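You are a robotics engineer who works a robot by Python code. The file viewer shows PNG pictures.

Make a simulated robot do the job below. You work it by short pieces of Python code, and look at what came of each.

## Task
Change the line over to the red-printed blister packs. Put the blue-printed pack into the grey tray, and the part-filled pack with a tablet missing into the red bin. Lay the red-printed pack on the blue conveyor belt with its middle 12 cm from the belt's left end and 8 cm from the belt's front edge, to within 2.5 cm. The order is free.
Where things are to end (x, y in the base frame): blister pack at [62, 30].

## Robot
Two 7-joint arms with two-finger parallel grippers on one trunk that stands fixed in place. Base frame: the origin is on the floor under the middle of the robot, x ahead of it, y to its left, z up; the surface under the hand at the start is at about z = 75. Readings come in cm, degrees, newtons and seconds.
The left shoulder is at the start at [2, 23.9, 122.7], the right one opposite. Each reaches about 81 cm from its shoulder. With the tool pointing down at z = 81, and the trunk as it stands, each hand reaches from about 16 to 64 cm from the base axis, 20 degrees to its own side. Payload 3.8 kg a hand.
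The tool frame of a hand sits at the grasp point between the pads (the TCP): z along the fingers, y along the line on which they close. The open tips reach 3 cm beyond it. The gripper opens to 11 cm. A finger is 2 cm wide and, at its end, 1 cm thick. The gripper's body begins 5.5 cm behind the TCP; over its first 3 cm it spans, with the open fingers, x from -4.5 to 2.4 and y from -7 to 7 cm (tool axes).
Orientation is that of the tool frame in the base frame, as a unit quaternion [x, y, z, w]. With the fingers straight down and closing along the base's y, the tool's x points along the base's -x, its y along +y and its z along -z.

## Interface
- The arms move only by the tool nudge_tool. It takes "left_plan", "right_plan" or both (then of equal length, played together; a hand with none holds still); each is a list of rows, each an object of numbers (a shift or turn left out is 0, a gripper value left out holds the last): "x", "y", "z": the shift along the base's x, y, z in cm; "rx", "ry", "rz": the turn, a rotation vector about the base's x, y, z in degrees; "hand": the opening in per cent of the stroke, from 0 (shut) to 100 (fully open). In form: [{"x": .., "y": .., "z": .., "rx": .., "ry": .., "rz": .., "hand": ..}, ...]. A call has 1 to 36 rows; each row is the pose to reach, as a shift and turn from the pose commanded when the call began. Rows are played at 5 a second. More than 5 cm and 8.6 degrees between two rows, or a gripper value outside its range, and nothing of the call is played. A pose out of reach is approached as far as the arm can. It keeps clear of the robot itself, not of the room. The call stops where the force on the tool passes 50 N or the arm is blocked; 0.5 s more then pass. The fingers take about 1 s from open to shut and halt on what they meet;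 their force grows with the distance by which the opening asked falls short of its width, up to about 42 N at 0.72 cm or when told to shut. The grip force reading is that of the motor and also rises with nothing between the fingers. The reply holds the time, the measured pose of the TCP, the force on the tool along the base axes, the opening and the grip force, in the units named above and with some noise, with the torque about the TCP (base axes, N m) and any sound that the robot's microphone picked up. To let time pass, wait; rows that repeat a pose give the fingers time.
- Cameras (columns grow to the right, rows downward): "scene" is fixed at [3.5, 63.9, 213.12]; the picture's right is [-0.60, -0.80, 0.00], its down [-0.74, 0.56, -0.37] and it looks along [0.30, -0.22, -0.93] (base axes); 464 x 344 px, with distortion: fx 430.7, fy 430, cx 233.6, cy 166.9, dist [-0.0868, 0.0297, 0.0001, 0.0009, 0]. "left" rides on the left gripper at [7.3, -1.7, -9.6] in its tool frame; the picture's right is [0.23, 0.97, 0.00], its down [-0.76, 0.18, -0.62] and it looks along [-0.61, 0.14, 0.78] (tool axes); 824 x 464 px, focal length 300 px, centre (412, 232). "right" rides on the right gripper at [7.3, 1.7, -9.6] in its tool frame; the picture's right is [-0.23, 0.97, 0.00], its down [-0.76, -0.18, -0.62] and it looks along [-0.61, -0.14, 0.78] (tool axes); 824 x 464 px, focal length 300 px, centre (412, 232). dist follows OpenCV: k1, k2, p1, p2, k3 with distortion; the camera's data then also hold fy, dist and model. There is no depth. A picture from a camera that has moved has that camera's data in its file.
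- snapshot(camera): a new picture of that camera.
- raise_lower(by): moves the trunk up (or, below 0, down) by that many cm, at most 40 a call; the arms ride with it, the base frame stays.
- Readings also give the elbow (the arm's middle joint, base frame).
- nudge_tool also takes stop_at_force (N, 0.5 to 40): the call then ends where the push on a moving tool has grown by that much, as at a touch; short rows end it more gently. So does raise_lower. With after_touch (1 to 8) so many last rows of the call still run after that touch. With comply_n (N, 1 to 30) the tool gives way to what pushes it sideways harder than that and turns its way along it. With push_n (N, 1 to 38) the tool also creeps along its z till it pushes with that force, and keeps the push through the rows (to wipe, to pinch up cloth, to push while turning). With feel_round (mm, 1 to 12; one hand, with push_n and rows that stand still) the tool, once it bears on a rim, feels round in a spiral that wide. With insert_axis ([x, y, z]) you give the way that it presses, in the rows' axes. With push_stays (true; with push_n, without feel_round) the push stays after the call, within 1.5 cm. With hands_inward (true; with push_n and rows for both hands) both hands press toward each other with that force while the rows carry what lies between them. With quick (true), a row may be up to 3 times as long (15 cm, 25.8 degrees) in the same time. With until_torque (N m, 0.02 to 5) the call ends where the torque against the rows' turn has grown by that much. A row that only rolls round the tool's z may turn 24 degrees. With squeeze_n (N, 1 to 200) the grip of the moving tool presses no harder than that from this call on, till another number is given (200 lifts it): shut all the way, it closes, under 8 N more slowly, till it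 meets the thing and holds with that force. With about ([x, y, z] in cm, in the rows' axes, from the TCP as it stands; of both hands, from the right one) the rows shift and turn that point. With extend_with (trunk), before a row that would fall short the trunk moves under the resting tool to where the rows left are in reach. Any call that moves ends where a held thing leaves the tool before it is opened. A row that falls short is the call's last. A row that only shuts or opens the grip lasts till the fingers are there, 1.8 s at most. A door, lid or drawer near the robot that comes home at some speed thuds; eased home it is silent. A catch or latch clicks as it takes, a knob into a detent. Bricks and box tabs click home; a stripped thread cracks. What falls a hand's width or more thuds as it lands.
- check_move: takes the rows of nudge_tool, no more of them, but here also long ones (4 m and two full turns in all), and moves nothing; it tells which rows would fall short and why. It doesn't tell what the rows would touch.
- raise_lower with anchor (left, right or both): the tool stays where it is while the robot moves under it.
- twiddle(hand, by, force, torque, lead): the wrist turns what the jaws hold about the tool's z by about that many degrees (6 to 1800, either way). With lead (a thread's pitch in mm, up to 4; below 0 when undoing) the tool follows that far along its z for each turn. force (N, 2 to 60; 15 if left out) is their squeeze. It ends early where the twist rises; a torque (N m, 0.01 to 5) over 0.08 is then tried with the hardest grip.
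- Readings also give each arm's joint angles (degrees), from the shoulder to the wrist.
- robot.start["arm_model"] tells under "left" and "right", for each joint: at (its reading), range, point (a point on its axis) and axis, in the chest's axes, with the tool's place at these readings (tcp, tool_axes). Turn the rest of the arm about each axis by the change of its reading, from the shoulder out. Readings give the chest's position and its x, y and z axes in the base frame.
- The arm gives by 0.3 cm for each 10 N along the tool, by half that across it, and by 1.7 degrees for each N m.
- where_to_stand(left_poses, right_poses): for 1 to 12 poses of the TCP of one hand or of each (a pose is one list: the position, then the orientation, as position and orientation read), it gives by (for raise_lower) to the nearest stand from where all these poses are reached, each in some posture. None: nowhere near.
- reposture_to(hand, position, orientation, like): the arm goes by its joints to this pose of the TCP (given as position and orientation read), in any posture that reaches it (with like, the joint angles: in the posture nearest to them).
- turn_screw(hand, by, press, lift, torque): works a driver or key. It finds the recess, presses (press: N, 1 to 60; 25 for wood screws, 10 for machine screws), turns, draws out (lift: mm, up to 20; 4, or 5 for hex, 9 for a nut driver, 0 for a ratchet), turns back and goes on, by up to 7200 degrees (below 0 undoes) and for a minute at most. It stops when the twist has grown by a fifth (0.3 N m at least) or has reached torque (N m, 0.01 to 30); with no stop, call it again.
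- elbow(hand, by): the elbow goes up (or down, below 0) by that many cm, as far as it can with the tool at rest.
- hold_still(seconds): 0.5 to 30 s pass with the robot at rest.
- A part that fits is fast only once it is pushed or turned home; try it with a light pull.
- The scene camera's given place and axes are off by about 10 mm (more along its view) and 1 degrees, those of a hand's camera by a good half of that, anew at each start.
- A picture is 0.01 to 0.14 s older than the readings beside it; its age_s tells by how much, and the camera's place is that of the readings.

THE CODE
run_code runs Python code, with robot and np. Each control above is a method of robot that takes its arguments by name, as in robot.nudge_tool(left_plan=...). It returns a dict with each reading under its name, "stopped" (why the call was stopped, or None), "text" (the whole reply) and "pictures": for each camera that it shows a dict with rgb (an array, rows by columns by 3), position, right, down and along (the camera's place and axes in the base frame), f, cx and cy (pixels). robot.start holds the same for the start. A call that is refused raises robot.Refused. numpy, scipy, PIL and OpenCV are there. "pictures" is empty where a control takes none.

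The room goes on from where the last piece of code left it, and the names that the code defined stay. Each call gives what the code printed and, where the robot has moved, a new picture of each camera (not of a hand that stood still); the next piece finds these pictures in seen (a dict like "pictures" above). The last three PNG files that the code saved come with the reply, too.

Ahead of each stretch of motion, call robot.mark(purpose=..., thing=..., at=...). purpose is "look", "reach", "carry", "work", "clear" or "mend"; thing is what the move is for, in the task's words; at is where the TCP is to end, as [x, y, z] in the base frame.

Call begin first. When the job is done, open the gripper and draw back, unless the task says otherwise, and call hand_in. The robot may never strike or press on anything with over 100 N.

Request:
begin()

```text
The code runs in /workdir/runs/start0.
time_s: 0.0
left_position: [32.08, 42.65, 119.19]
left_orientation: [-0.001, 1.0, 0.0, 0.0]
left_force: [-0.2, 0.2, -0.3]
left_moment: [0.0, 0.0, 0.01]
left_finger_gap: 10.99
left_grasp_force: 0.1
left_joint angles: [1.4, 110.4, 13.5, 114.1, 114.7, -94.5, 27.3]
left_elbow: [4.61, 53.68, 134.58]
right_position: [34.98, 7.05, 122.32]
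right_orientation: [0.0, 1.0, 0.0, -0.001]
right_force: [-0.5, 0.0, -0.1]
right_moment: [0.03, -0.01, -0.01]
right_finger_gap: 11.01
right_grasp_force: 0.1
right_joint angles: [104.1, 0.3, -72.0, 87.7, -75.9, 108.1, -88.0]
right_elbow: [32.97, -21.28, 131.37]
trunk travel left (down, up): [-32.4, 24.6]
chest position: [-0.05, 0.07, 122.82]
chest axes: [[1.0, 0.0, 0.0], [0.0, 1.0, 0.0], [0.0, 0.0, 1.0]]
at 0 s; pictures: scene, right, left
```

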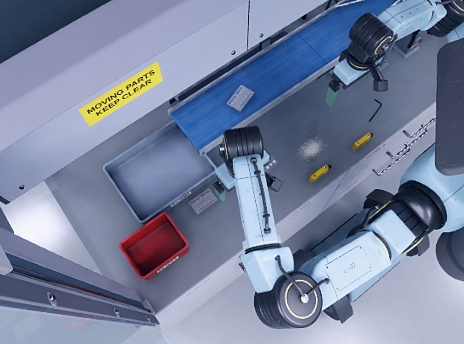

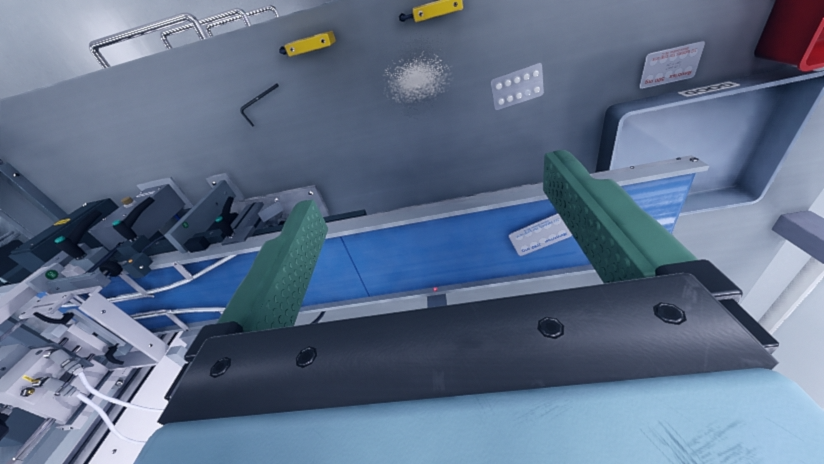

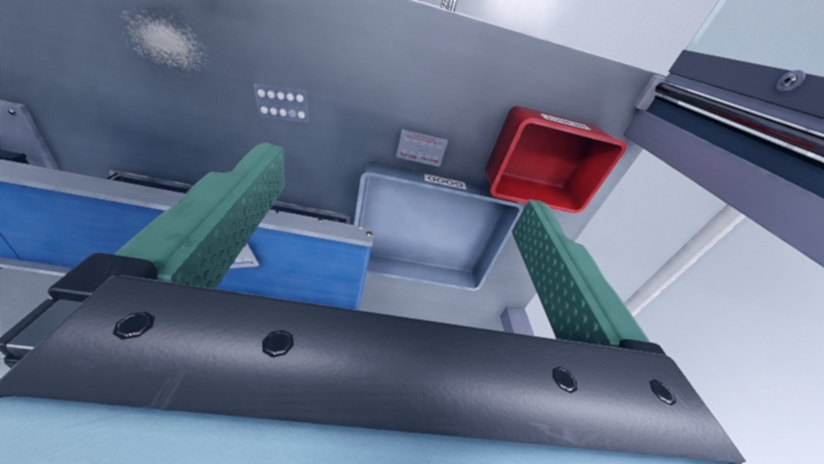

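```python
import cv2, json
from PIL import Image
S=robot.start
print(S.keys())
for k,p in S['pictures'].items():
    print(k,{a:b for a,b in p.items() if a!='rgb'})
print(S['arm_model'])
def save(img,name,box=None,sc=3):
    if box: img=img[box[1]:box[3],box[0]:box[2]]
    im=cv2.resize(np.ascontiguousarray(img),None,fx=sc,fy=sc,interpolation=cv2.INTER_CUBIC)
    Image.fromarray(im).save(name)
P0=S['pictures']
save(P0['scene']['rgb'],'a.png',sc=3)
save(P0['left']['rgb'],'b.png',box=(200,50,700,330),sc=3)
save(P0['right']['rgb'],'c.png',box=(400,0,824,300),sc=3.5)
```

```text
dict_keys(['stopped', 'text', 'time_s', 'left_position', 'left_orientation', 'left_force', 'left_moment', 'left_finger_gap', 'left_grasp_force', 'left_joint angles', 'left_elbow', 'right_position', 'right_orientation', 'right_force', 'right_moment', 'right_finger_gap', 'right_grasp_force', 'right_joint angles', 'right_elbow', 'trunk travel left (down, up)', 'chest position', 'chest axes', 'pictures', 'arm_model'])
scene {'position': array([  3.5 ,  63.9 , 213.12]), 'right': array([-0.6045, -0.7966,  0.    ]), 'down': array([-0.7397,  0.5613, -0.3713]), 'along': array([ 0.2958, -0.2244, -0.9285]), 'f': 430.7, 'cx': 233.6, 'cy': 166.9, 'fy': 430.0, 'dist': array([-0.0868,  0.0297,  0.0001,  0.0009,  0.    ]), 'model': 'radial', 'age_s': 0.099}
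right {'position': array([ 27.78,   8.56, 131.95]), 'right': array([ 0.229 ,  0.9734, -0.0016]), 'down': array([ 0.7618, -0.1781,  0.6227]), 'along': array([ 0.6059, -0.1439, -0.7824]), 'f': 300.5, 'cx': 412.0, 'cy': 232.0, 'age_s': 0.036}
left {'position': array([ 24.87,  40.97, 128.83]), 'right': array([-2.277e-01,  9.737e-01, -2.000e-04]), 'down': array([0.7617, 0.1782, 0.6229]), 'along': array([ 0.6066,  0.1417, -0.7823]), 'f': 300.5, 'cx': 412.0, 'cy': 232.0, 'age_s': 0.03}
{'left': {'at': [1.36, 110.35, 13.47, 114.09, 114.66, -94.49, 27.33], 'range': [[-66.0, 170.0], [-23.0, 147.0], [-147.0, 147.0], [2.0, 144.0], [-164.0, 164.0], [-115.0, 115.0], [-172.0, 172.0]], 'point': [[2.0, 16.98, 0.0], [2.0, 23.88, 0.0], [1.92, 32.95, 3.36], [4.59, 53.87, 11.93], [14.18, 51.95, 13.9], [32.11, 42.71, 15.49], [32.11, 42.71, 9.99]], 'axis': [[0.0, -1.0, 0.0], [0.9997, 0.0, 0.0238], [0.0083, -0.9376, -0.3477], [0.2545, 0.3383, -0.906], [-0.8862, 0.4567, -0.0784], [-0.4581, -0.8889, 0.0], [-0.0001, 0.0, 1.0]], 'slides': [False, False, False, False, False, False, False], 'tcp': [32.11, 42.71, -3.51], 'tool_axes': [[-1.0, -0.0011, -0.0001], [-0.0011, 1.0, 0.0], [0.0001, 0.0, -1.0]]}, 'right': {'at': [104.05, 0.25, -71.98, 87.67, -75.93, 108.11, -87.98], 'range': [[-66.0, 170.0], [-23.0, 147.0], [-147.0, 147.0], [2.0, 144.0], [-164.0, 164.0], [-115.0, 115.0], [-172.0, 172.0]], 'point': [[2.0, -16.98, 0.0], [2.0, -23.88, 0.0], [11.38, -23.92, 2.35], [33.06, -21.21, 8.72], [35.64, -12.29, 12.36], [35.0, 6.93, 18.65], [35.0, 6.93, 13.15]], 'axis': [[0.0, -1.0, 0.0], [0.2428, 0.0, -0.9701], [0.9701, -0.0044, 0.2428], [-0.2323, -0.3094, 0.9221], [-0.0316, 0.95, 0.3108], [-0.9994, -0.0334, 0.0007], [-0.0007, -0.0002, -1.0]], 'slides': [False, False, False, False, False, False, False], 'tcp':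 [34.99, 6.93, -0.35], 'tool_axes': [[-1.0, 0.0017, 0.0007], [0.0017, 1.0, -0.0002], [-0.0007, -0.0002, -1.0]]}}
at 0 s; pictures: a.png, b.png, c.png
```

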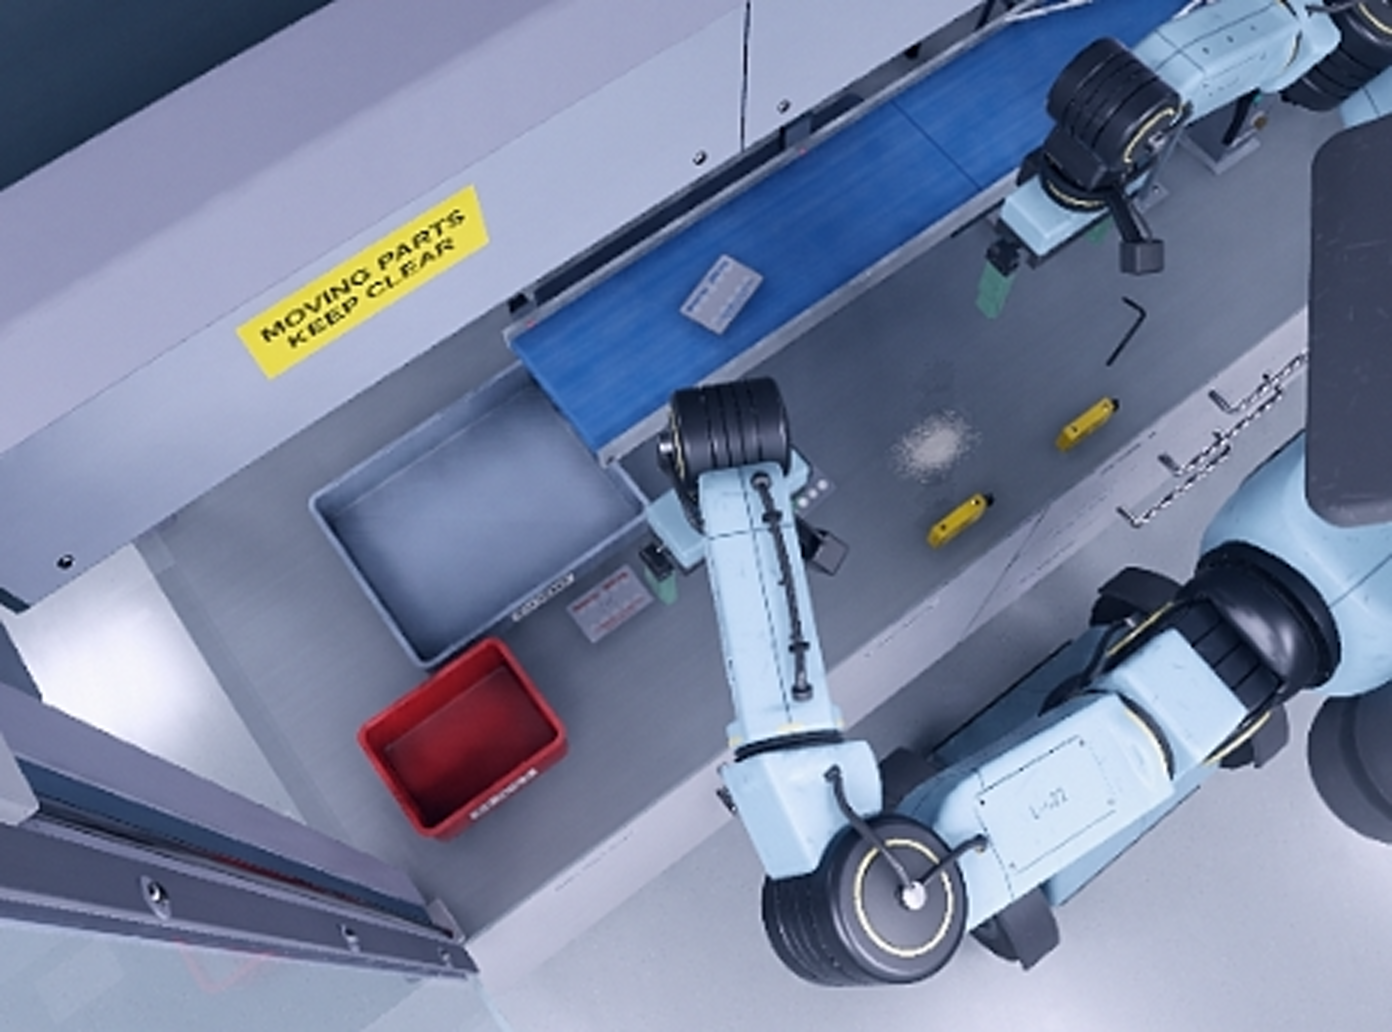

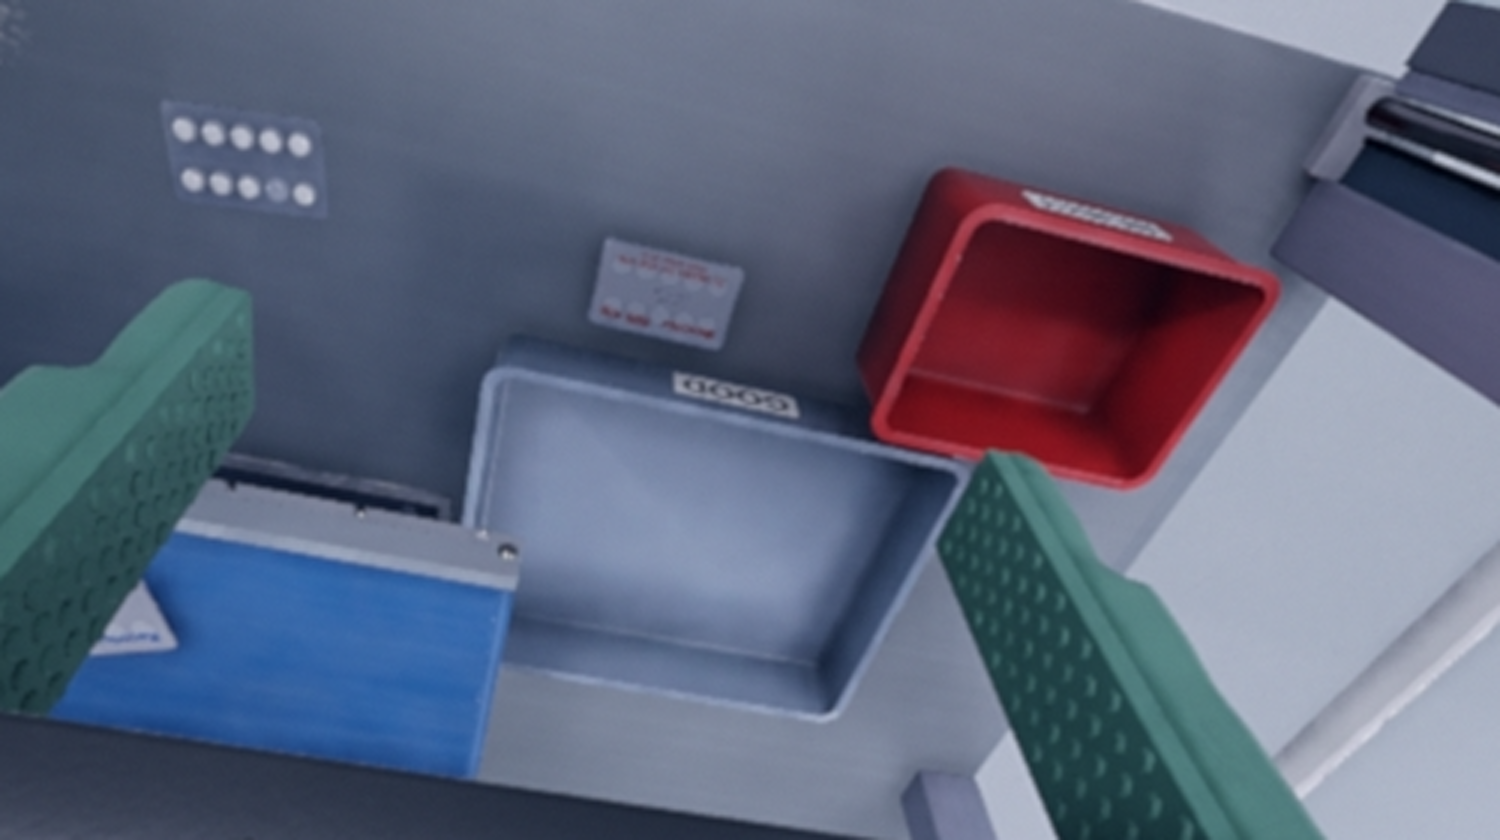

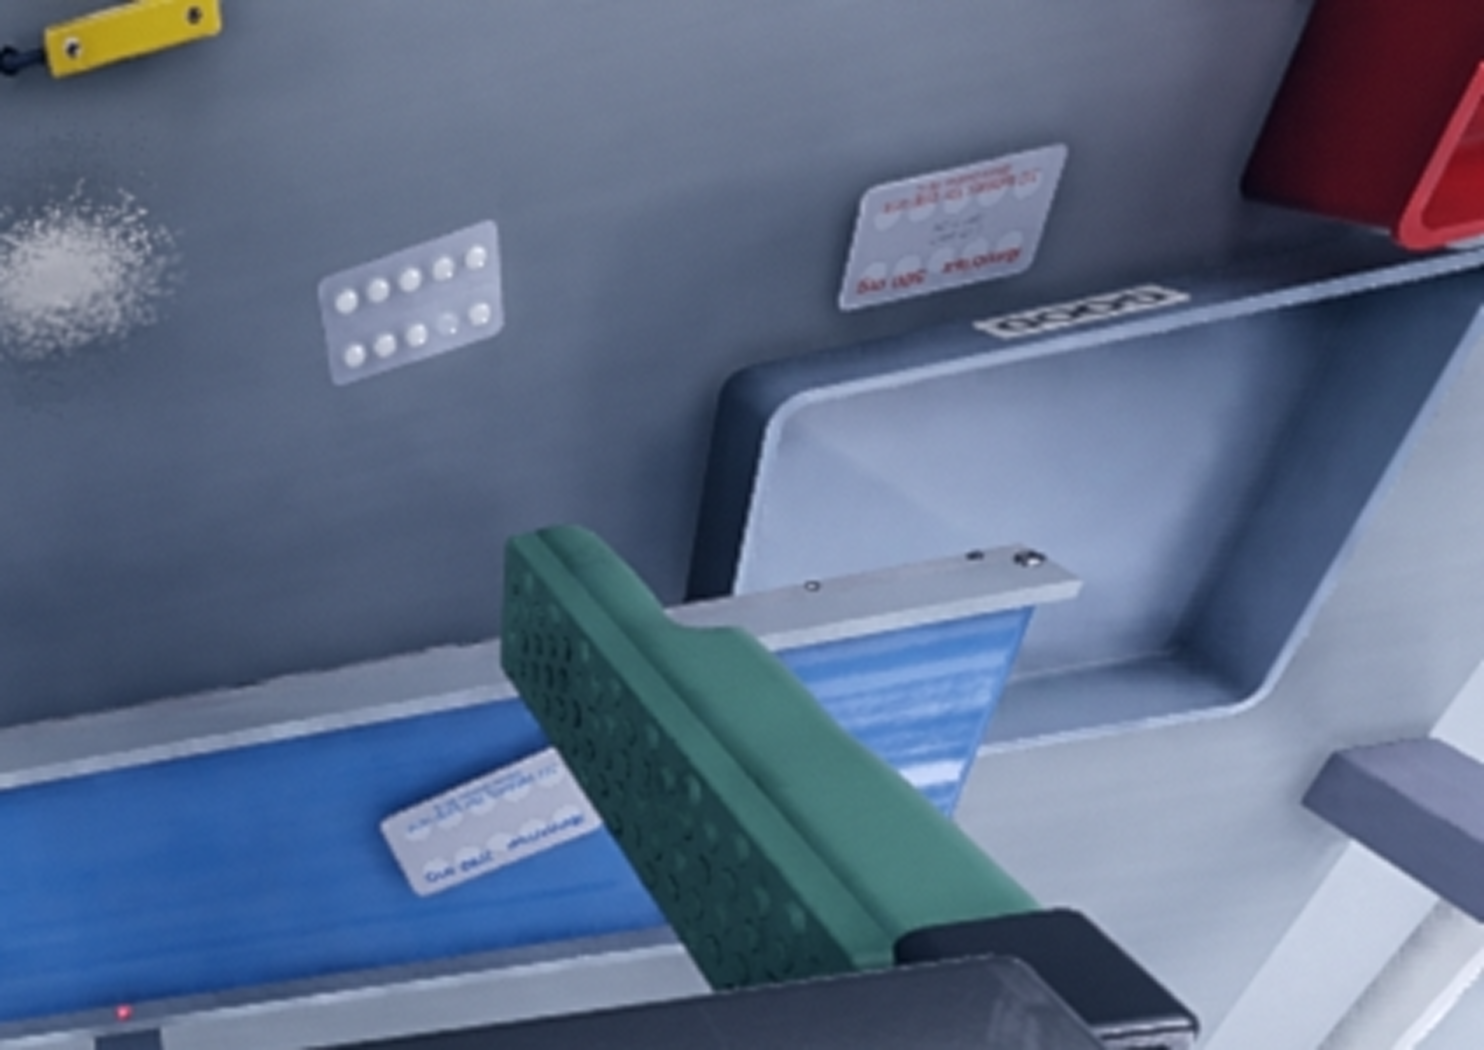

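```python
def ray(p,u,v):
    if 'dist' in p:
        K=np.array([[p['f'],0,p['cx']],[0,p['fy'],p['cy']],[0,0,1]])
        x,y=cv2.undistortPoints(np.array([[[u,v]]],float),K,np.array(p['dist'],float))[0,0]
    else:
        x,y=(u-p['cx'])/p['f'],(v-p['cy'])/p['f']
    d=np.array(p['along'])+x*np.array(p['right'])+y*np.array(p['down'])
    return np.array(p['position'],float),d/np.linalg.norm(d)
def onz(p,u,v,z):
    o,d=ray(p,u,v); return o+d*(z-o[2])/d[2]
def tri(obs):
    A=np.zeros((3,3));b=np.zeros(3);R=[]
    for p,u,v in obs:
        o,d=ray(p,u,v);M=np.eye(3)-np.outer(d,d);A+=M;b+=M@o;R.append((o,M))
    X=np.linalg.solve(A,b)
    return X.round(2),[round(float(np.linalg.norm(M@(X-o))),2) for o,M in R]
def proj(p,X):
    d=np.array(X,float)-p['position']
    x,y,z=d@p['right'],d@p['down'],d@p['along']
    if 'dist' in p:
        K=np.array([[p['f'],0,p['cx']],[0,p['fy'],p['cy']],[0,0,1]])
        return cv2.projectPoints(np.array([[x,y,z]]),np.zeros(3),np.zeros(3),K,np.array(p['dist'],float))[0][0,0]
    return np.array([p['cx']+p['f']*x/z,p['cy']+p['f']*y/z])
sc,L,R=P0['scene'],P0['left'],P0['right']
def s(u,v): return (sc,(u+.5)/3-.5,(v+.5)/3-.5)
def l(u,v): return (L,200+(u+.5)/3-.5,50+(v+.5)/3-.5)
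def r(u,v): return (R,400+(u+.5)/3.5-.5,(v+.5)/3.5-.5)
pts={
'part near-right':[l(161,100),r(316,278)],
'part near-left':[l(322,120),r(496,218)],
'part far-left':[l(329,219),r(505,331)],
'part far-right':[l(178,203),r(334,388)],
'red near-right':[l(607,237),r(863,187),s(627,563)][:2],
'red near-left':[l(745,267),r(1069,142)],
'red far-left':[l(722,351),r(1026,271),s(566,604)],
'red far-right':[l(586,321),r(837,312),s(627,563)],
'red nr3':[l(607,237),r(863,187),s(654,599)],
'red nl3':[l(745,267),r(1069,142),s(591,643)],
'screw':[l(507,550),r(1029,557)],
'belt front-left':[l(511,591),r(1033,607),s(596,452)],
'tray far-left':[l(835,718),r(1262,708),s(309,499)],
'tray near-right':[l(487,372),r(780,400)],
'tray near-left':[l(968,462),s(420,673)],
'bin far-right':[l(875,436),r(1404,246),s(497,638)],
'bin far-left':[l(1142,490),s(357,733)],
'bin near-left':[l(1280,280),s(432,838)],
'bin near-right':[l(975,205),s(567,735)],
'blue far-left':[l(177,648),s(681,310)],
'blue far-right':[r(417,898),s(724,254)],
'blue near-right':[r(378,822),s(763,277)],
'led':[r(124,1012),s(802,152)],
}
for k,o in pts.items():
    print(k,*tri(o), [onz(*a,75.3).round(1)[:2].tolist() for a in o] if k[:3] in('par','red') else '')
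```

```text
part near-right [41.83 18.68 76.04] [0.06, 0.06] [[42.0, 18.4], [42.1, 18.8]]
part near-left [41.06 27.08 75.91] [0.2, 0.2] [[41.0, 26.9], [41.4, 27.3]]
part far-left [46.3  27.61 76.11] [0.14, 0.14] [[46.5, 27.4], [46.7, 27.9]]
part far-right [47.21 19.18 76.18] [0.04, 0.04] [[47.5, 18.8], [47.6, 19.4]]
red near-right [43.72 43.54 75.87] [0.12, 0.12] [[43.8, 43.5], [44.0, 43.9]]
red near-left [43.74 52.02 75.95] [0.29, 0.29] [[43.7, 52.1], [44.2, 52.6]]
red far-left [47.48 50.76 78.13] [1.04, 1.18, 1.59] [[49.3, 52.3], [49.7, 52.5], [46.8, 50.1]]
red far-right [47.4  42.52 78.07] [0.92, 1.12, 1.66] [[49.3, 43.4], [49.6, 44.0], [46.6, 41.8]]
red nr3 [42.33 42.7  77.59] [0.96, 1.03, 1.67] [[43.8, 43.5], [44.0, 43.9], [41.3, 41.9]]
red nl3 [42.39 50.99 77.61] [0.74, 1.17, 1.6] [[43.7, 52.1], [44.2, 52.6], [41.4, 50.5]]
screw [53.18 41.06 94.47] [0.03, 0.03] 
belt front-left [53.02 40.79 96.43] [1.07, 1.24, 1.66] 
tray far-left [72.23 66.54 83.5 ] [0.87, 1.23, 1.13] 
tray near-right [50.54 38.12 82.01] [0.07, 0.07] 
tray near-left [48.04 66.96 83.78] [0.95, 0.95] 
bin far-right [46.75 58.99 85.75] [0.99, 1.37, 1.9] 
bin far-left [45.64 75.29 87.13] [1.02, 1.02] 
bin near-left [33.12 75.22 86.27] [1.33, 1.33] 
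bin near-right [33.21 58.94 86.9 ] [1.19, 1.19] 
blue far-left [ 57.27  26.65 100.32] [0.85, 0.85] 
blue far-right [61.12 17.28 98.69] [0.53, 0.53] 
blue near-right [56.52 15.79 98.64] [0.52, 0.52] 
led [65.41  3.49 99.4 ] [0.05, 0.05]
at 0 s; pictures: none, as the robot has not moved
```

```python
from scipy.optimize import least_squares
from scipy.spatial.transform import Rotation as Rot
for k in P0: P0[k]['name']=k
def corr(p,c):
    # c: 6 params in camera axes (cm, deg)
    B=np.array([p['right'],p['down'],p['along']]).T
    q=dict(p); q['position']=np.array(p['position'])+B@c[:3]
    B2=B@Rot.from_rotvec(np.radians(c[3:])).as_matrix()
    q['right'],q['down'],q['along']=B2.T
    return q
names=['scene','left','right']
def bundle(pts,extra=None):
    keys=list(pts)
    X0=np.array([tri(pts[k])[0] for k in keys])
    def res(x):
        C={n:x[6*i:6*i+6] for i,n in enumerate(names)}
        X=x[18:].reshape(-1,3); out=[]
        for k,Xk in zip(keys,X):
            for p,u,v in pts[k]:
                out+=list((proj(corr(p,C[p['name']]),Xk)-[u,v])/0.7)
        out+=list(C['scene']/[.7,.7,1.4,.7,.7,.7])+list(C['left']/.35)+list(C['right']/.35)
        if extra: out+=list(extra(dict(zip(keys,X)),C))
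        return np.array(out)
    so=least_squares(res,np.r_[np.zeros(18),X0.ravel()],loss='soft_l1',f_scale=2)
    x=so.x
    return {n:x[6*i:6*i+6] for i,n in enumerate(names)},dict(zip(keys,x[18:].reshape(-1,3))),so
pp={k:v for k,v in pts.items() if k not in('red near-right','red near-left')}
C,X,so=bundle(pp)
print({k:v.round(2) for k,v in C.items()},so.cost)
for k in X: print(k,X[k].round(2),[ (proj(corr(p,C[p['name']]),X[k])-[u,v]).round(1).tolist() for p,u,v in pp[k]])
save(sc['rgb'],'a.png',box=(150,40,300,170),sc=9)
save(R['rgb'],'b.png',box=(0,150,480,464),sc=3)
```

```text
{'scene': array([-0.69, -0.88,  0.45,  0.07, -0.82,  0.31]), 'left': array([ 0.  , -0.23,  0.26, -0.17, -0.04,  0.09]), 'right': array([-0.06,  0.01, -0.41, -0.06,  0.19, -0.3 ])} 16.492619481533573
part near-right [41.75 18.81 75.96] [[0.0, -0.2], [0.1, 0.2]]
part near-left [40.92 27.2  76.  ] [[-0.1, 0.5], [-0.2, -0.5]]
part far-left [46.11 27.74 76.29] [[-0.0, 0.3], [-0.1, -0.3]]
part far-right [47.11 19.33 76.19] [[0.0, -0.1], [0.0, 0.1]]
red far-left [48.87 51.94 76.49] [[-0.6, 0.1], [0.1, 0.0], [-0.2, 0.8]]
red far-right [48.71 43.37 76.69] [[0.3, 0.2], [-0.1, -0.1], [0.5, -0.2]]
red nr3 [43.42 43.53 76.37] [[0.2, -0.1], [0.1, 0.4], [0.5, 0.3]]
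red nl3 [43.43 51.92 76.53] [[0.3, 0.9], [-0.2, -0.3], [0.9, 0.3]]
screw [52.64 41.04 94.95] [[-0.0, 0.2], [-0.1, -0.2]]
belt front-left [54.71 41.59 95.36] [[0.1, -0.4], [0.1, -0.1], [-0.3, -2.0]]
tray far-left [74.32 68.19 82.08] [[-0.4, 0.3], [-0.0, 0.0], [-0.1, 0.8]]
tray near-right [50.14 38.16 82.48] [[0.1, -0.9], [0.2, 0.8]]
tray near-left [51.09 68.84 80.02] [[0.0, -0.0], [-0.0, -0.1]]
bin far-right [48.15 60.25 84.53] [[-0.1, -0.4], [0.1, -0.1], [-0.7, -0.9]]
bin far-left [48.14 77.22 84.52] [[0.0, -0.0], [-0.0, -0.1]]
bin near-left [35.   76.84 84.3 ] [[0.1, -0.3], [-0.4, -0.6]]
bin near-right [35.2  60.25 83.88] [[-0.0, 0.0], [0.1, 0.1]]
blue far-left [61.55 25.74 96.28] [[-0.1, -0.0], [-0.1, 0.1]]
blue far-right [64.26 17.98 96.3 ] [[0.0, -0.1], [0.0, -0.1]]
blue near-right [59.56 16.41 95.93] [[-0.0, 0.1], [0.0, 0.3]]
led [69.52  3.14 96.03] [[-0.1, 0.2], [-0.1, 0.4]]
at 0 s; pictures: a.png, b.png
```

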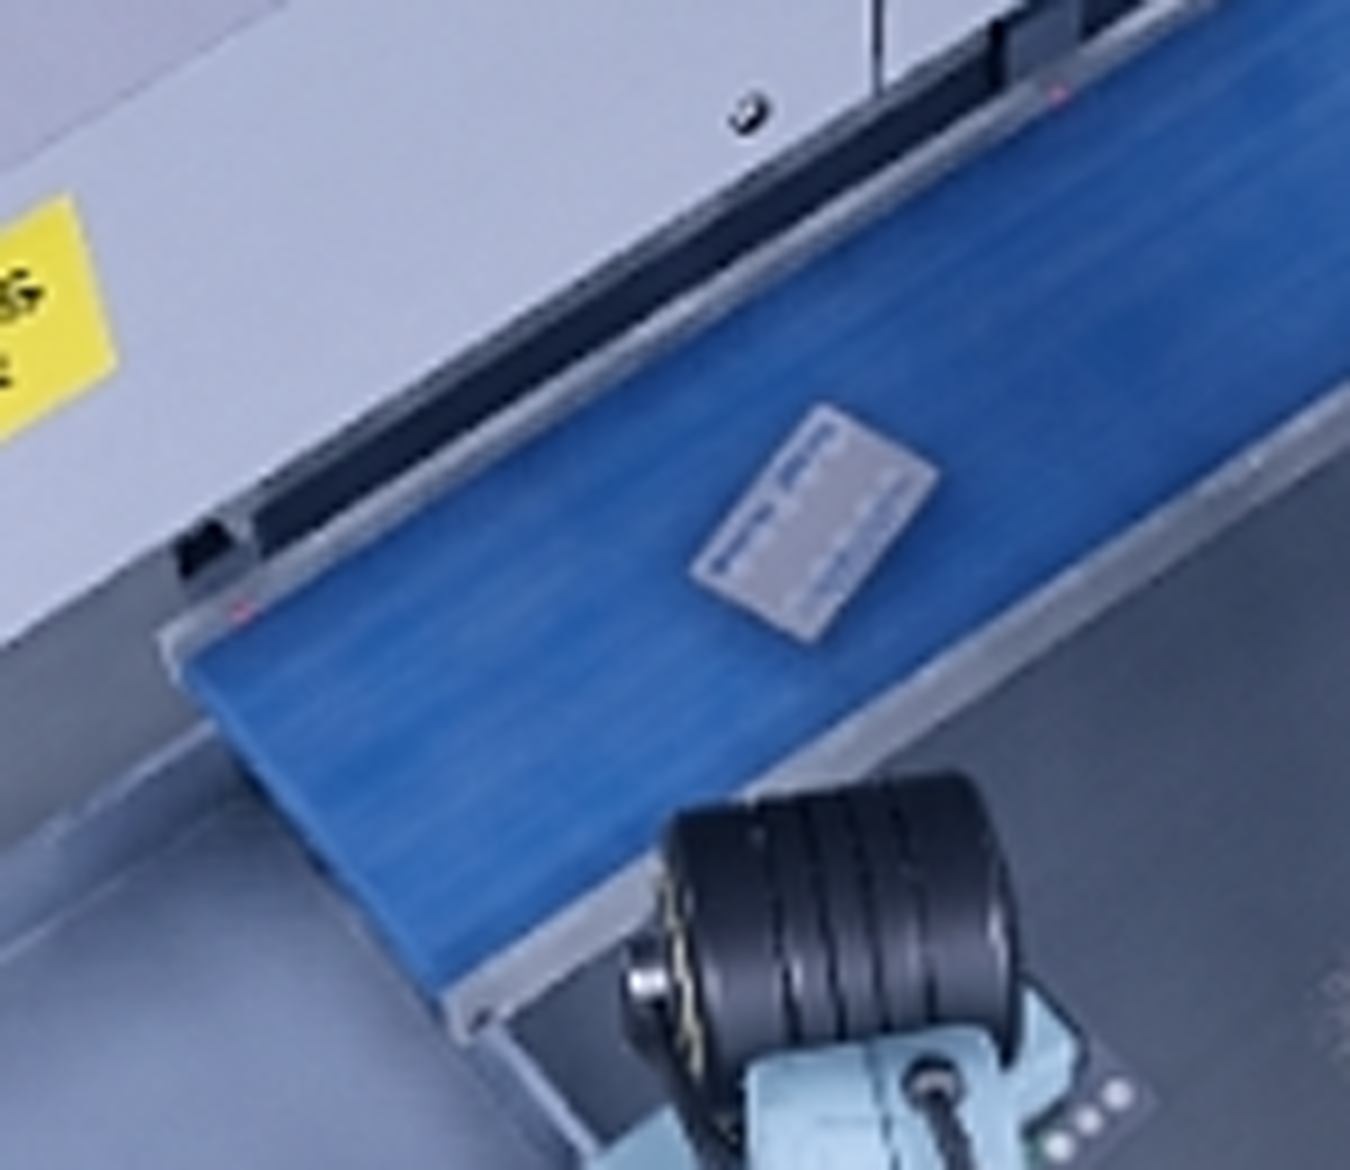

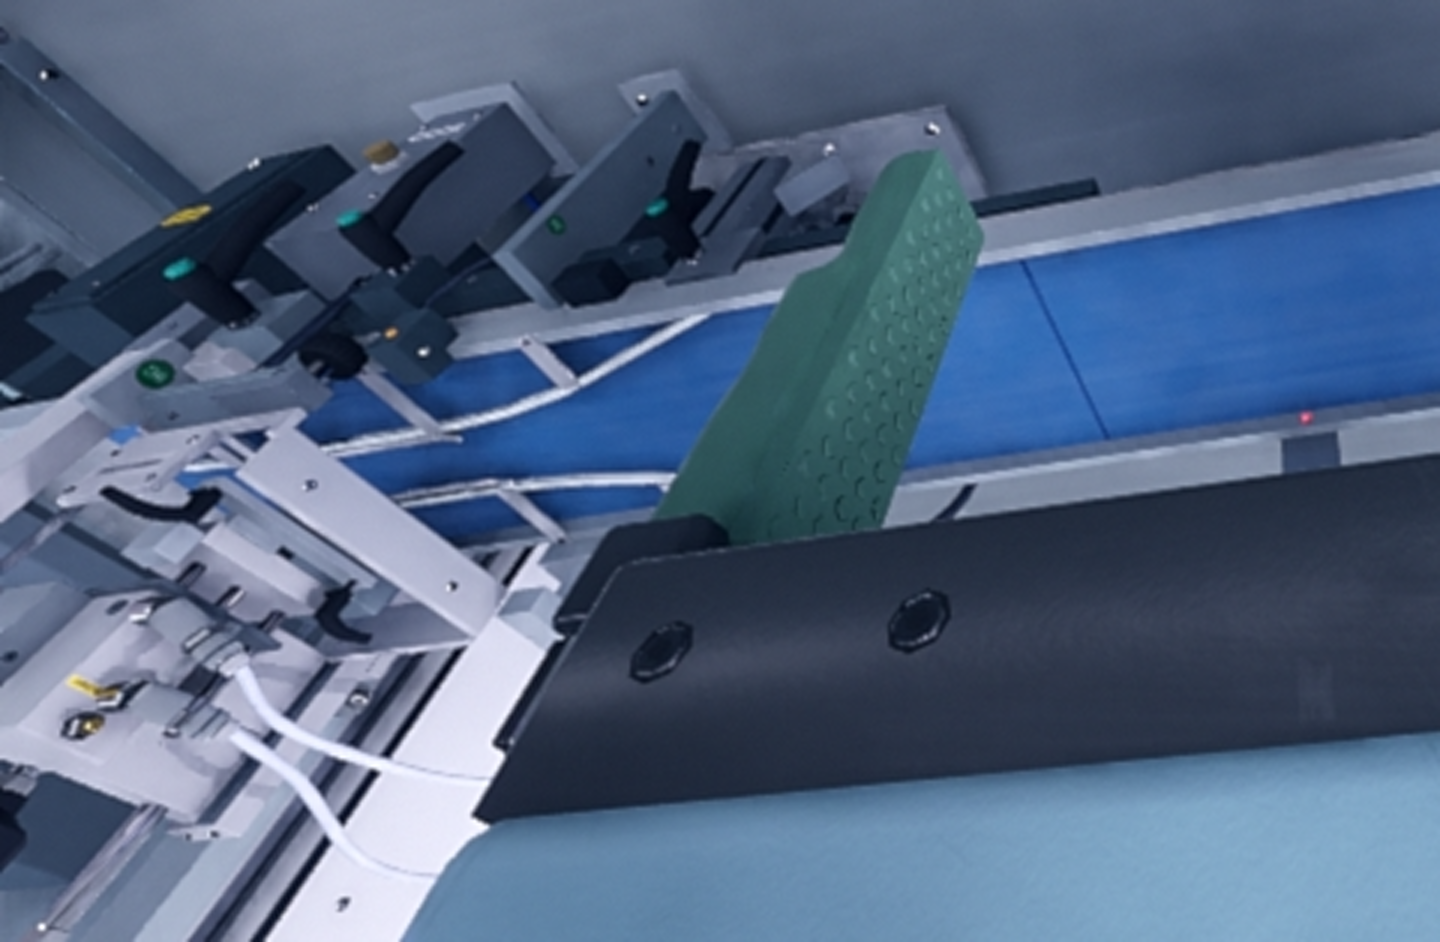

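```python
scC,LC,RC=[corr(P0[n],C[n]) for n in names]
def onax(p,u,v,ax,val):
    o,d=ray(p,u,v); return (o+d*(val-o[ax])/d[ax]).round(1)
for nm,uv in {'table left far':(135,545),'table front-left':(470,945),'table front':(1000,515),'post foot':(440,905),'pl':(165,520)}.items():
    print(nm,onax(scC,*s(*uv)[1:],2,75.7))
for y in (80,83,86,89,92): print('panel corner',onax(scC,*s(25,607)[1:],1,y))
for z in (100,110,120,130,140,150,160): print('panel low edge',onax(scC,*s(500,300)[1:],2,z),onax(scC,*s(743,148)[1:],2,z), onax(scC,*s(25,607)[1:],2,z))
print(tri([(LC,*l(912,772)[1:]),(RC,*r(1335,752)[1:])]), tri([(LC,*l(975,775)[1:]),(RC,*r(1440,738)[1:])]))
save(sc['rgb'],'a.png',box=(0,100,200,344),sc=5)
save(L['rgb'],'b.png',box=(470,0,824,464),sc=2.5)
save(R['rgb'],'c.png',box=(600,100,824,464),sc=3)
```

```text
table left far [85.6 87.6 75.7]
table front-left [25.4 80.5 75.7]
table front [27.9  6.2 75.7]
post foot [30.6 80.8 75.7]
pl [86.2 83.2 75.7]
panel corner [ 39.8  80.  154.3]
panel corner [ 46.3  83.  143.3]
panel corner [ 52.9  86.  132.4]
panel corner [ 59.4  89.  121.5]
panel corner [ 65.9  92.  110.6]
panel low edge [ 71.9  40.7 100. ] [ 71.7   9.7 100. ] [ 72.2  94.9 100. ]
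panel low edge [ 66.   42.8 110. ] [ 65.7  14.5 110. ] [ 66.3  92.2 110. ]
panel low edge [ 60.   44.8 120. ] [ 59.8  19.3 120. ] [ 60.3  89.4 120. ]
panel low edge [ 54.1  46.9 130. ] [ 53.9  24.1 130. ] [ 54.3  86.7 130. ]
panel low edge [ 48.1  48.9 140. ] [ 48.   28.9 140. ] [ 48.3  83.9 140. ]
panel low edge [ 42.2  50.9 150. ] [ 42.   33.7 150. ] [ 42.4  81.2 150. ]
panel low edge [ 36.2  53.  160. ] [ 36.1  38.5 160. ] [ 36.4  78.4 160. ]
(array([83.75, 79.99, 77.63]), [0.36, 0.36]) (array([84.63, 86.97, 76.54]), [0.03, 0.03])
at 0 s; pictures: a.png, b.png, c.png
```

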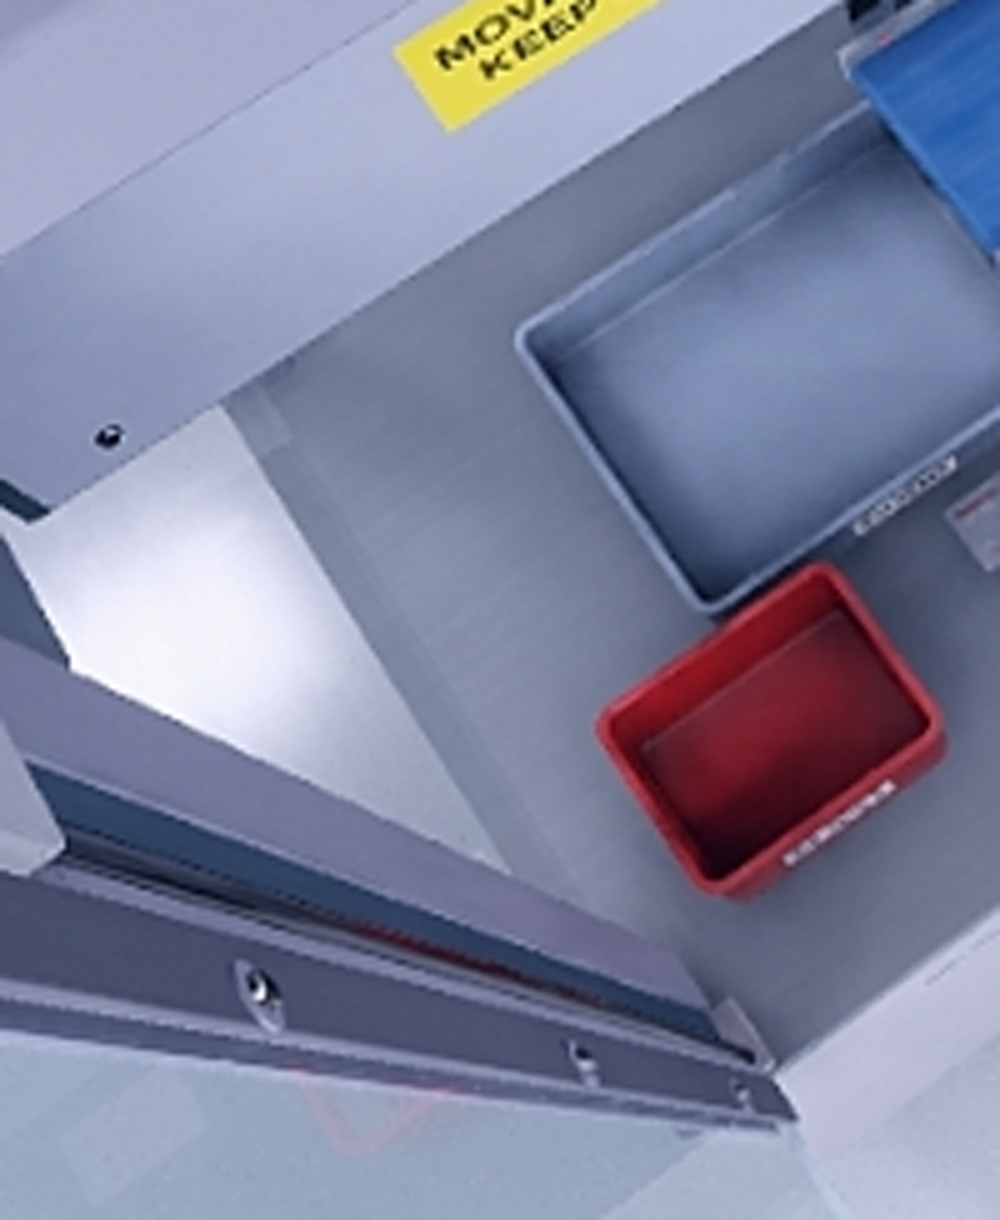

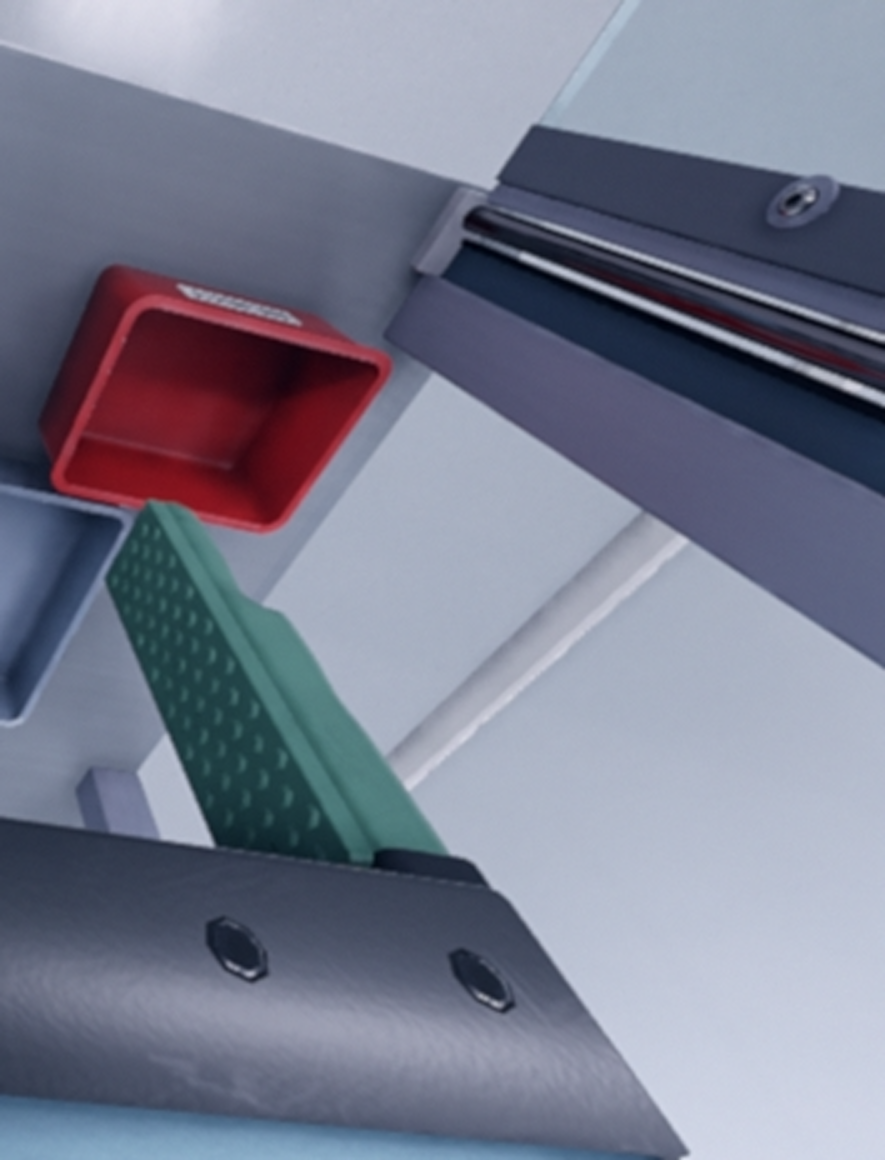

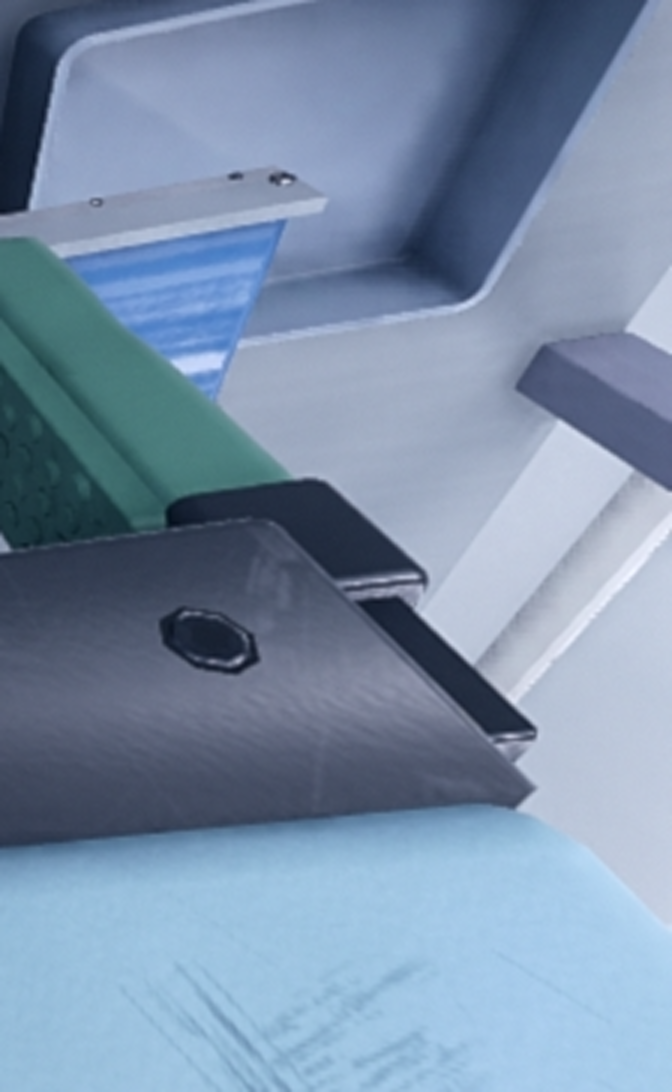

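```python
def s9(u,v): return (150+(u+.5)/9-.5,40+(v+.5)/9-.5)
cs=np.array([onz(scC,*s9(*uv),96.0) for uv in [(686,574),(822,398),(945,468),(811,647)]])
print(cs.round(2),cs.mean(0)); d=(cs[0]-cs[1]+cs[3]-cs[2])/2; print(np.linalg.norm(d),np.degrees(np.arctan2(-d[0],d[1])),np.linalg.norm((cs[1]-cs[2]+cs[0]-cs[3])/2))
print([onz(RC,*r(*uv)[1:],96).round(2) for uv in [(417,898),(378,822),(553,748),(603,830)]])
print('belt',[onz(scC,*s9(*uv),95.4).round(1) for uv in [(183,672),(440,995),(1345,385),(1210,10)]])
print('side header',onax(scC,14,233,1,81),'beam',onax(scC,55,31,0,31),'band',onax(scC,120,75,0,31),onax(scC,120,75,0,42))
R0=Rot.from_quat([0,1,0,0])
def ori(yaw,tilt): return Rot.from_euler('z',yaw,degrees=True)*Rot.from_euler('y',-tilt,degrees=True)*R0
print(ori(19,12).apply([0,0,1]))
def pose(p,yaw,t): return list(map(float,p))+list(map(float,ori(yaw,t).as_quat()))
for t in (0,8,12,15):
    ps=[pose((60,21,98.5),19,t),pose((59,21,104),19,t),pose((58,53,79.2),10,t),pose((46,47.7,78.5),0,t),pose((61.5,30,98.5),0,t),pose((60.5,30,103),0,t),pose((44,23.3,78.5),6,0),pose((41.5,68.5,80),0,0)]
    print(t,robot.where_to_stand(left_poses=ps))
```

```text
[[61.76 25.9  96.  ]
 [64.57 17.79 96.  ]
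 [59.64 16.14 96.  ]
 [56.82 24.22 96.  ]] [60.69879401 21.0124887  96.        ]
8.569899353351579 19.174103158481287 5.207999277747895
[array([64.59, 18.05, 96.  ]), array([59.48, 16.4 , 96.  ]), array([57.03, 23.67, 96.  ]), array([62.17, 26.16, 96.  ])]
belt [array([69.6, 41.8, 95.4]), array([54.2, 41.8, 95.4]), array([54. ,  2.5, 95.4]), array([69.6, -4.3, 95.4])]
side header [ 34.4  81.  155.5] beam [ 31.   61.9 186.7] band [ 31.   58.7 177.6] [ 42.   56.5 162.7]
[ 0.19658437  0.06768943 -0.9781476 ]
0 {'stopped': None, 'text': 'by: None', 'by': None, 'pictures': {}}
8 {'stopped': None, 'text': 'by: None', 'by': None, 'pictures': {}}
12 {'stopped': None, 'text': 'by: None', 'by': None, 'pictures': {}}
15 {'stopped': None, 'text': 'by: None', 'by': None, 'pictures': {}}
at 0 s; pictures: scene
```

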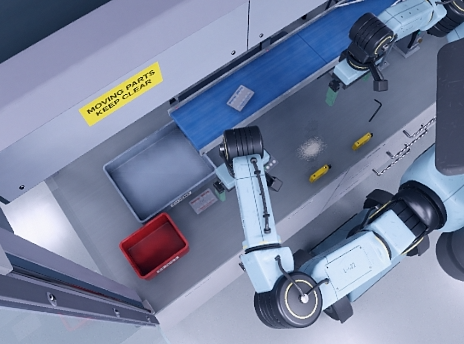

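```python
for t in (0,12,20):
    ps=[pose((60.5,21,98.5),19,t),pose((59,21,104),19,t),pose((57,52,79.2),10,t),pose((46,47.7,78.5),0,t),pose((61.5,30,98.5),0,t),pose((60.5,30,103),0,t),pose((44,23.3,78.5),6,0),pose((41.5,68,81),0,t),pose((41.5,67,84),0,0)]
    print(t,[robot.where_to_stand(left_poses=[p])['by'] for p in ps])
```

```text
0 [0.0, 0.0, None, -20.0, None, 0.0, 0.0, None, -20.0]
12 [0.0, 0.0, -20.0, -10.0, 0.0, 0.0, 0.0, -20.0, -20.0]
20 [0.0, 0.0, -20.0, -10.0, 0.0, 0.0, 0.0, -20.0, -20.0]
at 0 s; pictures: scene
```

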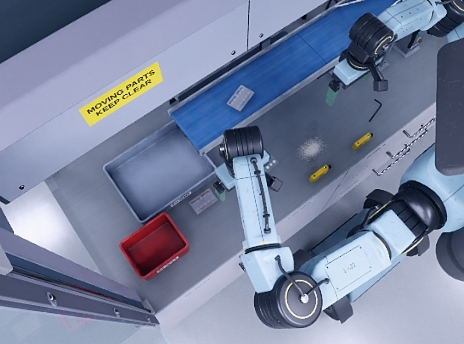

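```python
def ori(yaw,tilt,roll=0): return Rot.from_euler('z',yaw,degrees=True)*Rot.from_euler('x',roll,degrees=True)*Rot.from_euler('y',-tilt,degrees=True)*R0
def pose(p,yaw,t,roll=0): return list(map(float,p))+list(map(float,ori(yaw,t,roll).as_quat()))
for t in (10,12,15):
    ps=[pose((60,21,98.5),19,t),pose((59,21,104),19,t),pose((57,52.5,79.2),10,t),pose((45.5,47.7,78.5),0,t),pose((61.4,30,98.5),0,t),pose((60.5,30,103),0,t),pose((44,23.3,78.5),6,0),pose((41.5,68,80.5),0,6,6)]
    print(t,robot.where_to_stand(left_poses=ps)['by'])
    for by in (-12,-15,-18,-20):
        print('  ',by,[round(float(np.linalg.norm(np.array(p[:3])-19*Rot.from_quat(p[3:]).apply([0,0,1])-[2,23.9,122.8+by])),1) for p in ps])
```

```text
10 -20.0
   -12 [55.4, 55.3, 60.2, 48.7, 56.8, 56.6, 44.1, 57.6]
   -15 [55.8, 56.0, 59.7, 47.9, 57.2, 57.3, 43.2, 57.0]
   -18 [56.4, 56.9, 59.3, 47.3, 57.8, 58.1, 42.6, 56.7]
   -20 [56.9, 57.6, 59.1, 47.1, 58.2, 58.7, 42.3, 56.5]
12 -20.0
   -12 [54.8, 54.7, 59.7, 48.2, 56.1, 55.9, 44.1, 57.6]
   -15 [55.2, 55.4, 59.1, 47.4, 56.6, 56.6, 43.2, 57.0]
   -18 [55.8, 56.3, 58.7, 46.8, 57.1, 57.4, 42.6, 56.7]
   -20 [56.3, 57.0, 58.5, 46.5, 57.6, 58.0, 42.3, 56.5]
15 -20.0
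   -12 [53.9, 53.8, 58.8, 47.4, 55.2, 55.0, 44.1, 57.6]
   -15 [54.3, 54.5, 58.2, 46.6, 55.6, 55.6, 43.2, 57.0]
   -18 [54.9, 55.4, 57.8, 46.0, 56.1, 56.4, 42.6, 56.7]
   -20 [55.4, 56.1, 57.6, 45.7, 56.6, 57.0, 42.3, 56.5]
at 0 s; pictures: scene
```

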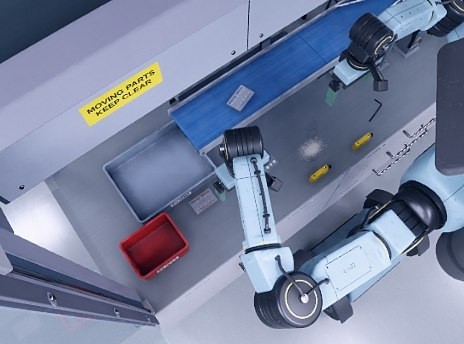

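```python
from scipy.spatial.transform import Slerp
from scipy.ndimage import gaussian_filter1d
st={'p':np.array(S['left_position'],float),'R':Rot.from_quat(S['left_orientation']),'h':100.}
def rows_for(wps,v=3.6,w=6.0,blend=2.0,nmin=3):
    # wps: list of (pos,Rot,hand); smooth corners, ease in and out
    Ps=[st['p']]+[np.array(a[0],float) for a in wps]; Rs=[st['R']]+[a[1] for a in wps]; H=[st['h']]+[a[2] for a in wps]
    seg=[max(np.linalg.norm(Ps[i+1]-Ps[i]),np.degrees((Rs[i+1]*Rs[i].inv()).magnitude())*v/w,1e-3) for i in range(len(wps))]
    cs=np.r_[0,np.cumsum(seg)]; T=cs[-1]; N=801; ss=np.linspace(0,T,N); ss[-1]=T
    A=np.c_[np.array([np.interp(ss,cs,np.array(Ps)[:,k]) for k in range(3)]).T-st['p'],np.degrees((Slerp(cs,Rot.concatenate(Rs))(ss)*st['R'].inv()).as_rotvec())]
    if len(wps)>1 and blend>0:
        Ap=np.r_[2*A[0]-A[:0:-1],A,2*A[-1]-A[-2::-1]]
        A=gaussian_filter1d(Ap,blend/T*N,axis=0)[N-1:2*N-1]
    n=max(nmin,int(np.ceil(T/v))+2)
    vel=np.minimum(1,np.minimum(np.arange(1,n+1),np.arange(n,0,-1))/3.); u=np.cumsum(vel)/vel.sum()*T
    return [dict(zip(['x','y','z','rx','ry','rz','hand'],[float(np.interp(q,ss,A[:,k])) for k in range(6)]+[float(np.interp(q,cs,H))])) for q in u]
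def show(o):
    print('stopped',o['stopped'],'| p',o['left_position'],'q',o['left_orientation'],'F',o['left_force'],'gap',o['left_finger_gap'],'grip',o['left_grasp_force'],'elbow',o['left_elbow'],'chest',o['chest position'],'j',o['left_joint angles'],[ln for ln in o['text'].split('\n') if 'sound' in ln.lower() or 'hear' in ln.lower()])
def sync(o):
    st['p']=np.array(o['left_position'],float); st['R']=Rot.from_quat(o['left_orientation'])
def go(wps,kw={},**k):
    rows=rows_for(wps,**k)
    o=robot.nudge_tool(left_plan=rows,**kw); show(o)
    if o['stopped']: sync(o)
    else: st['p']=np.array(wps[-1][0],float); st['R']=wps[-1][1]
    st['h']=wps[-1][2]
    return o
def chk(wps,**k): print(robot.check_move(left_plan=rows_for(wps,**k))['text'])
Rb=ori(19.2,12); zb=Rb.apply([0,0,1])
pre=np.array([60.7,21.05,95.7])-3*zb+[0,0,3.5]
robot.mark(purpose='reach',thing='blue-printed pack',at=pre.round(1).tolist())
o=robot.raise_lower(by=-15); show(o); sync(o); print(o['right_position'])
wp=[([52,24.5,104],ori(15,10),100),(pre,Rb,100)]
c=robot.check_move(left_plan=rows_for(wp)); print(c)
```

```text
stopped None | p [32.06, 42.76, 104.32] q [-0.001, 1.0, 0.0, 0.0] F [-0.7, 0.0, -1.0] gap 10.99 grip 0.0 elbow [4.57, 53.98, 119.47] chest [-0.01, 0.06, 107.64] j [1.5, 110.6, 13.5, 114.0, 114.9, -94.5, 27.2] []
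[35.01, 7.0, 107.3]
{'stopped': None, 'text': 'left hand would fall short: row 11, 12, 13 (row 11: joint 1, 2 at its end (1 is at the shoulder); short by 1.3 cm and 1.0 degrees; another posture of the arm reaches the last pose; with extend_with the robot looks for a place from which the rows are in reach)', 'left hand would fall short': 'row 11, 12, 13 (row 11: joint 1, 2 at its end (1 is at the shoulder); short by 1.3 cm and 1.0 degrees; another posture of the arm reaches the last pose; with extend_with the robot looks for a place from which the rows are in reach)', 'pictures': {}}
at 2 s; pictures: scene, right, left
```

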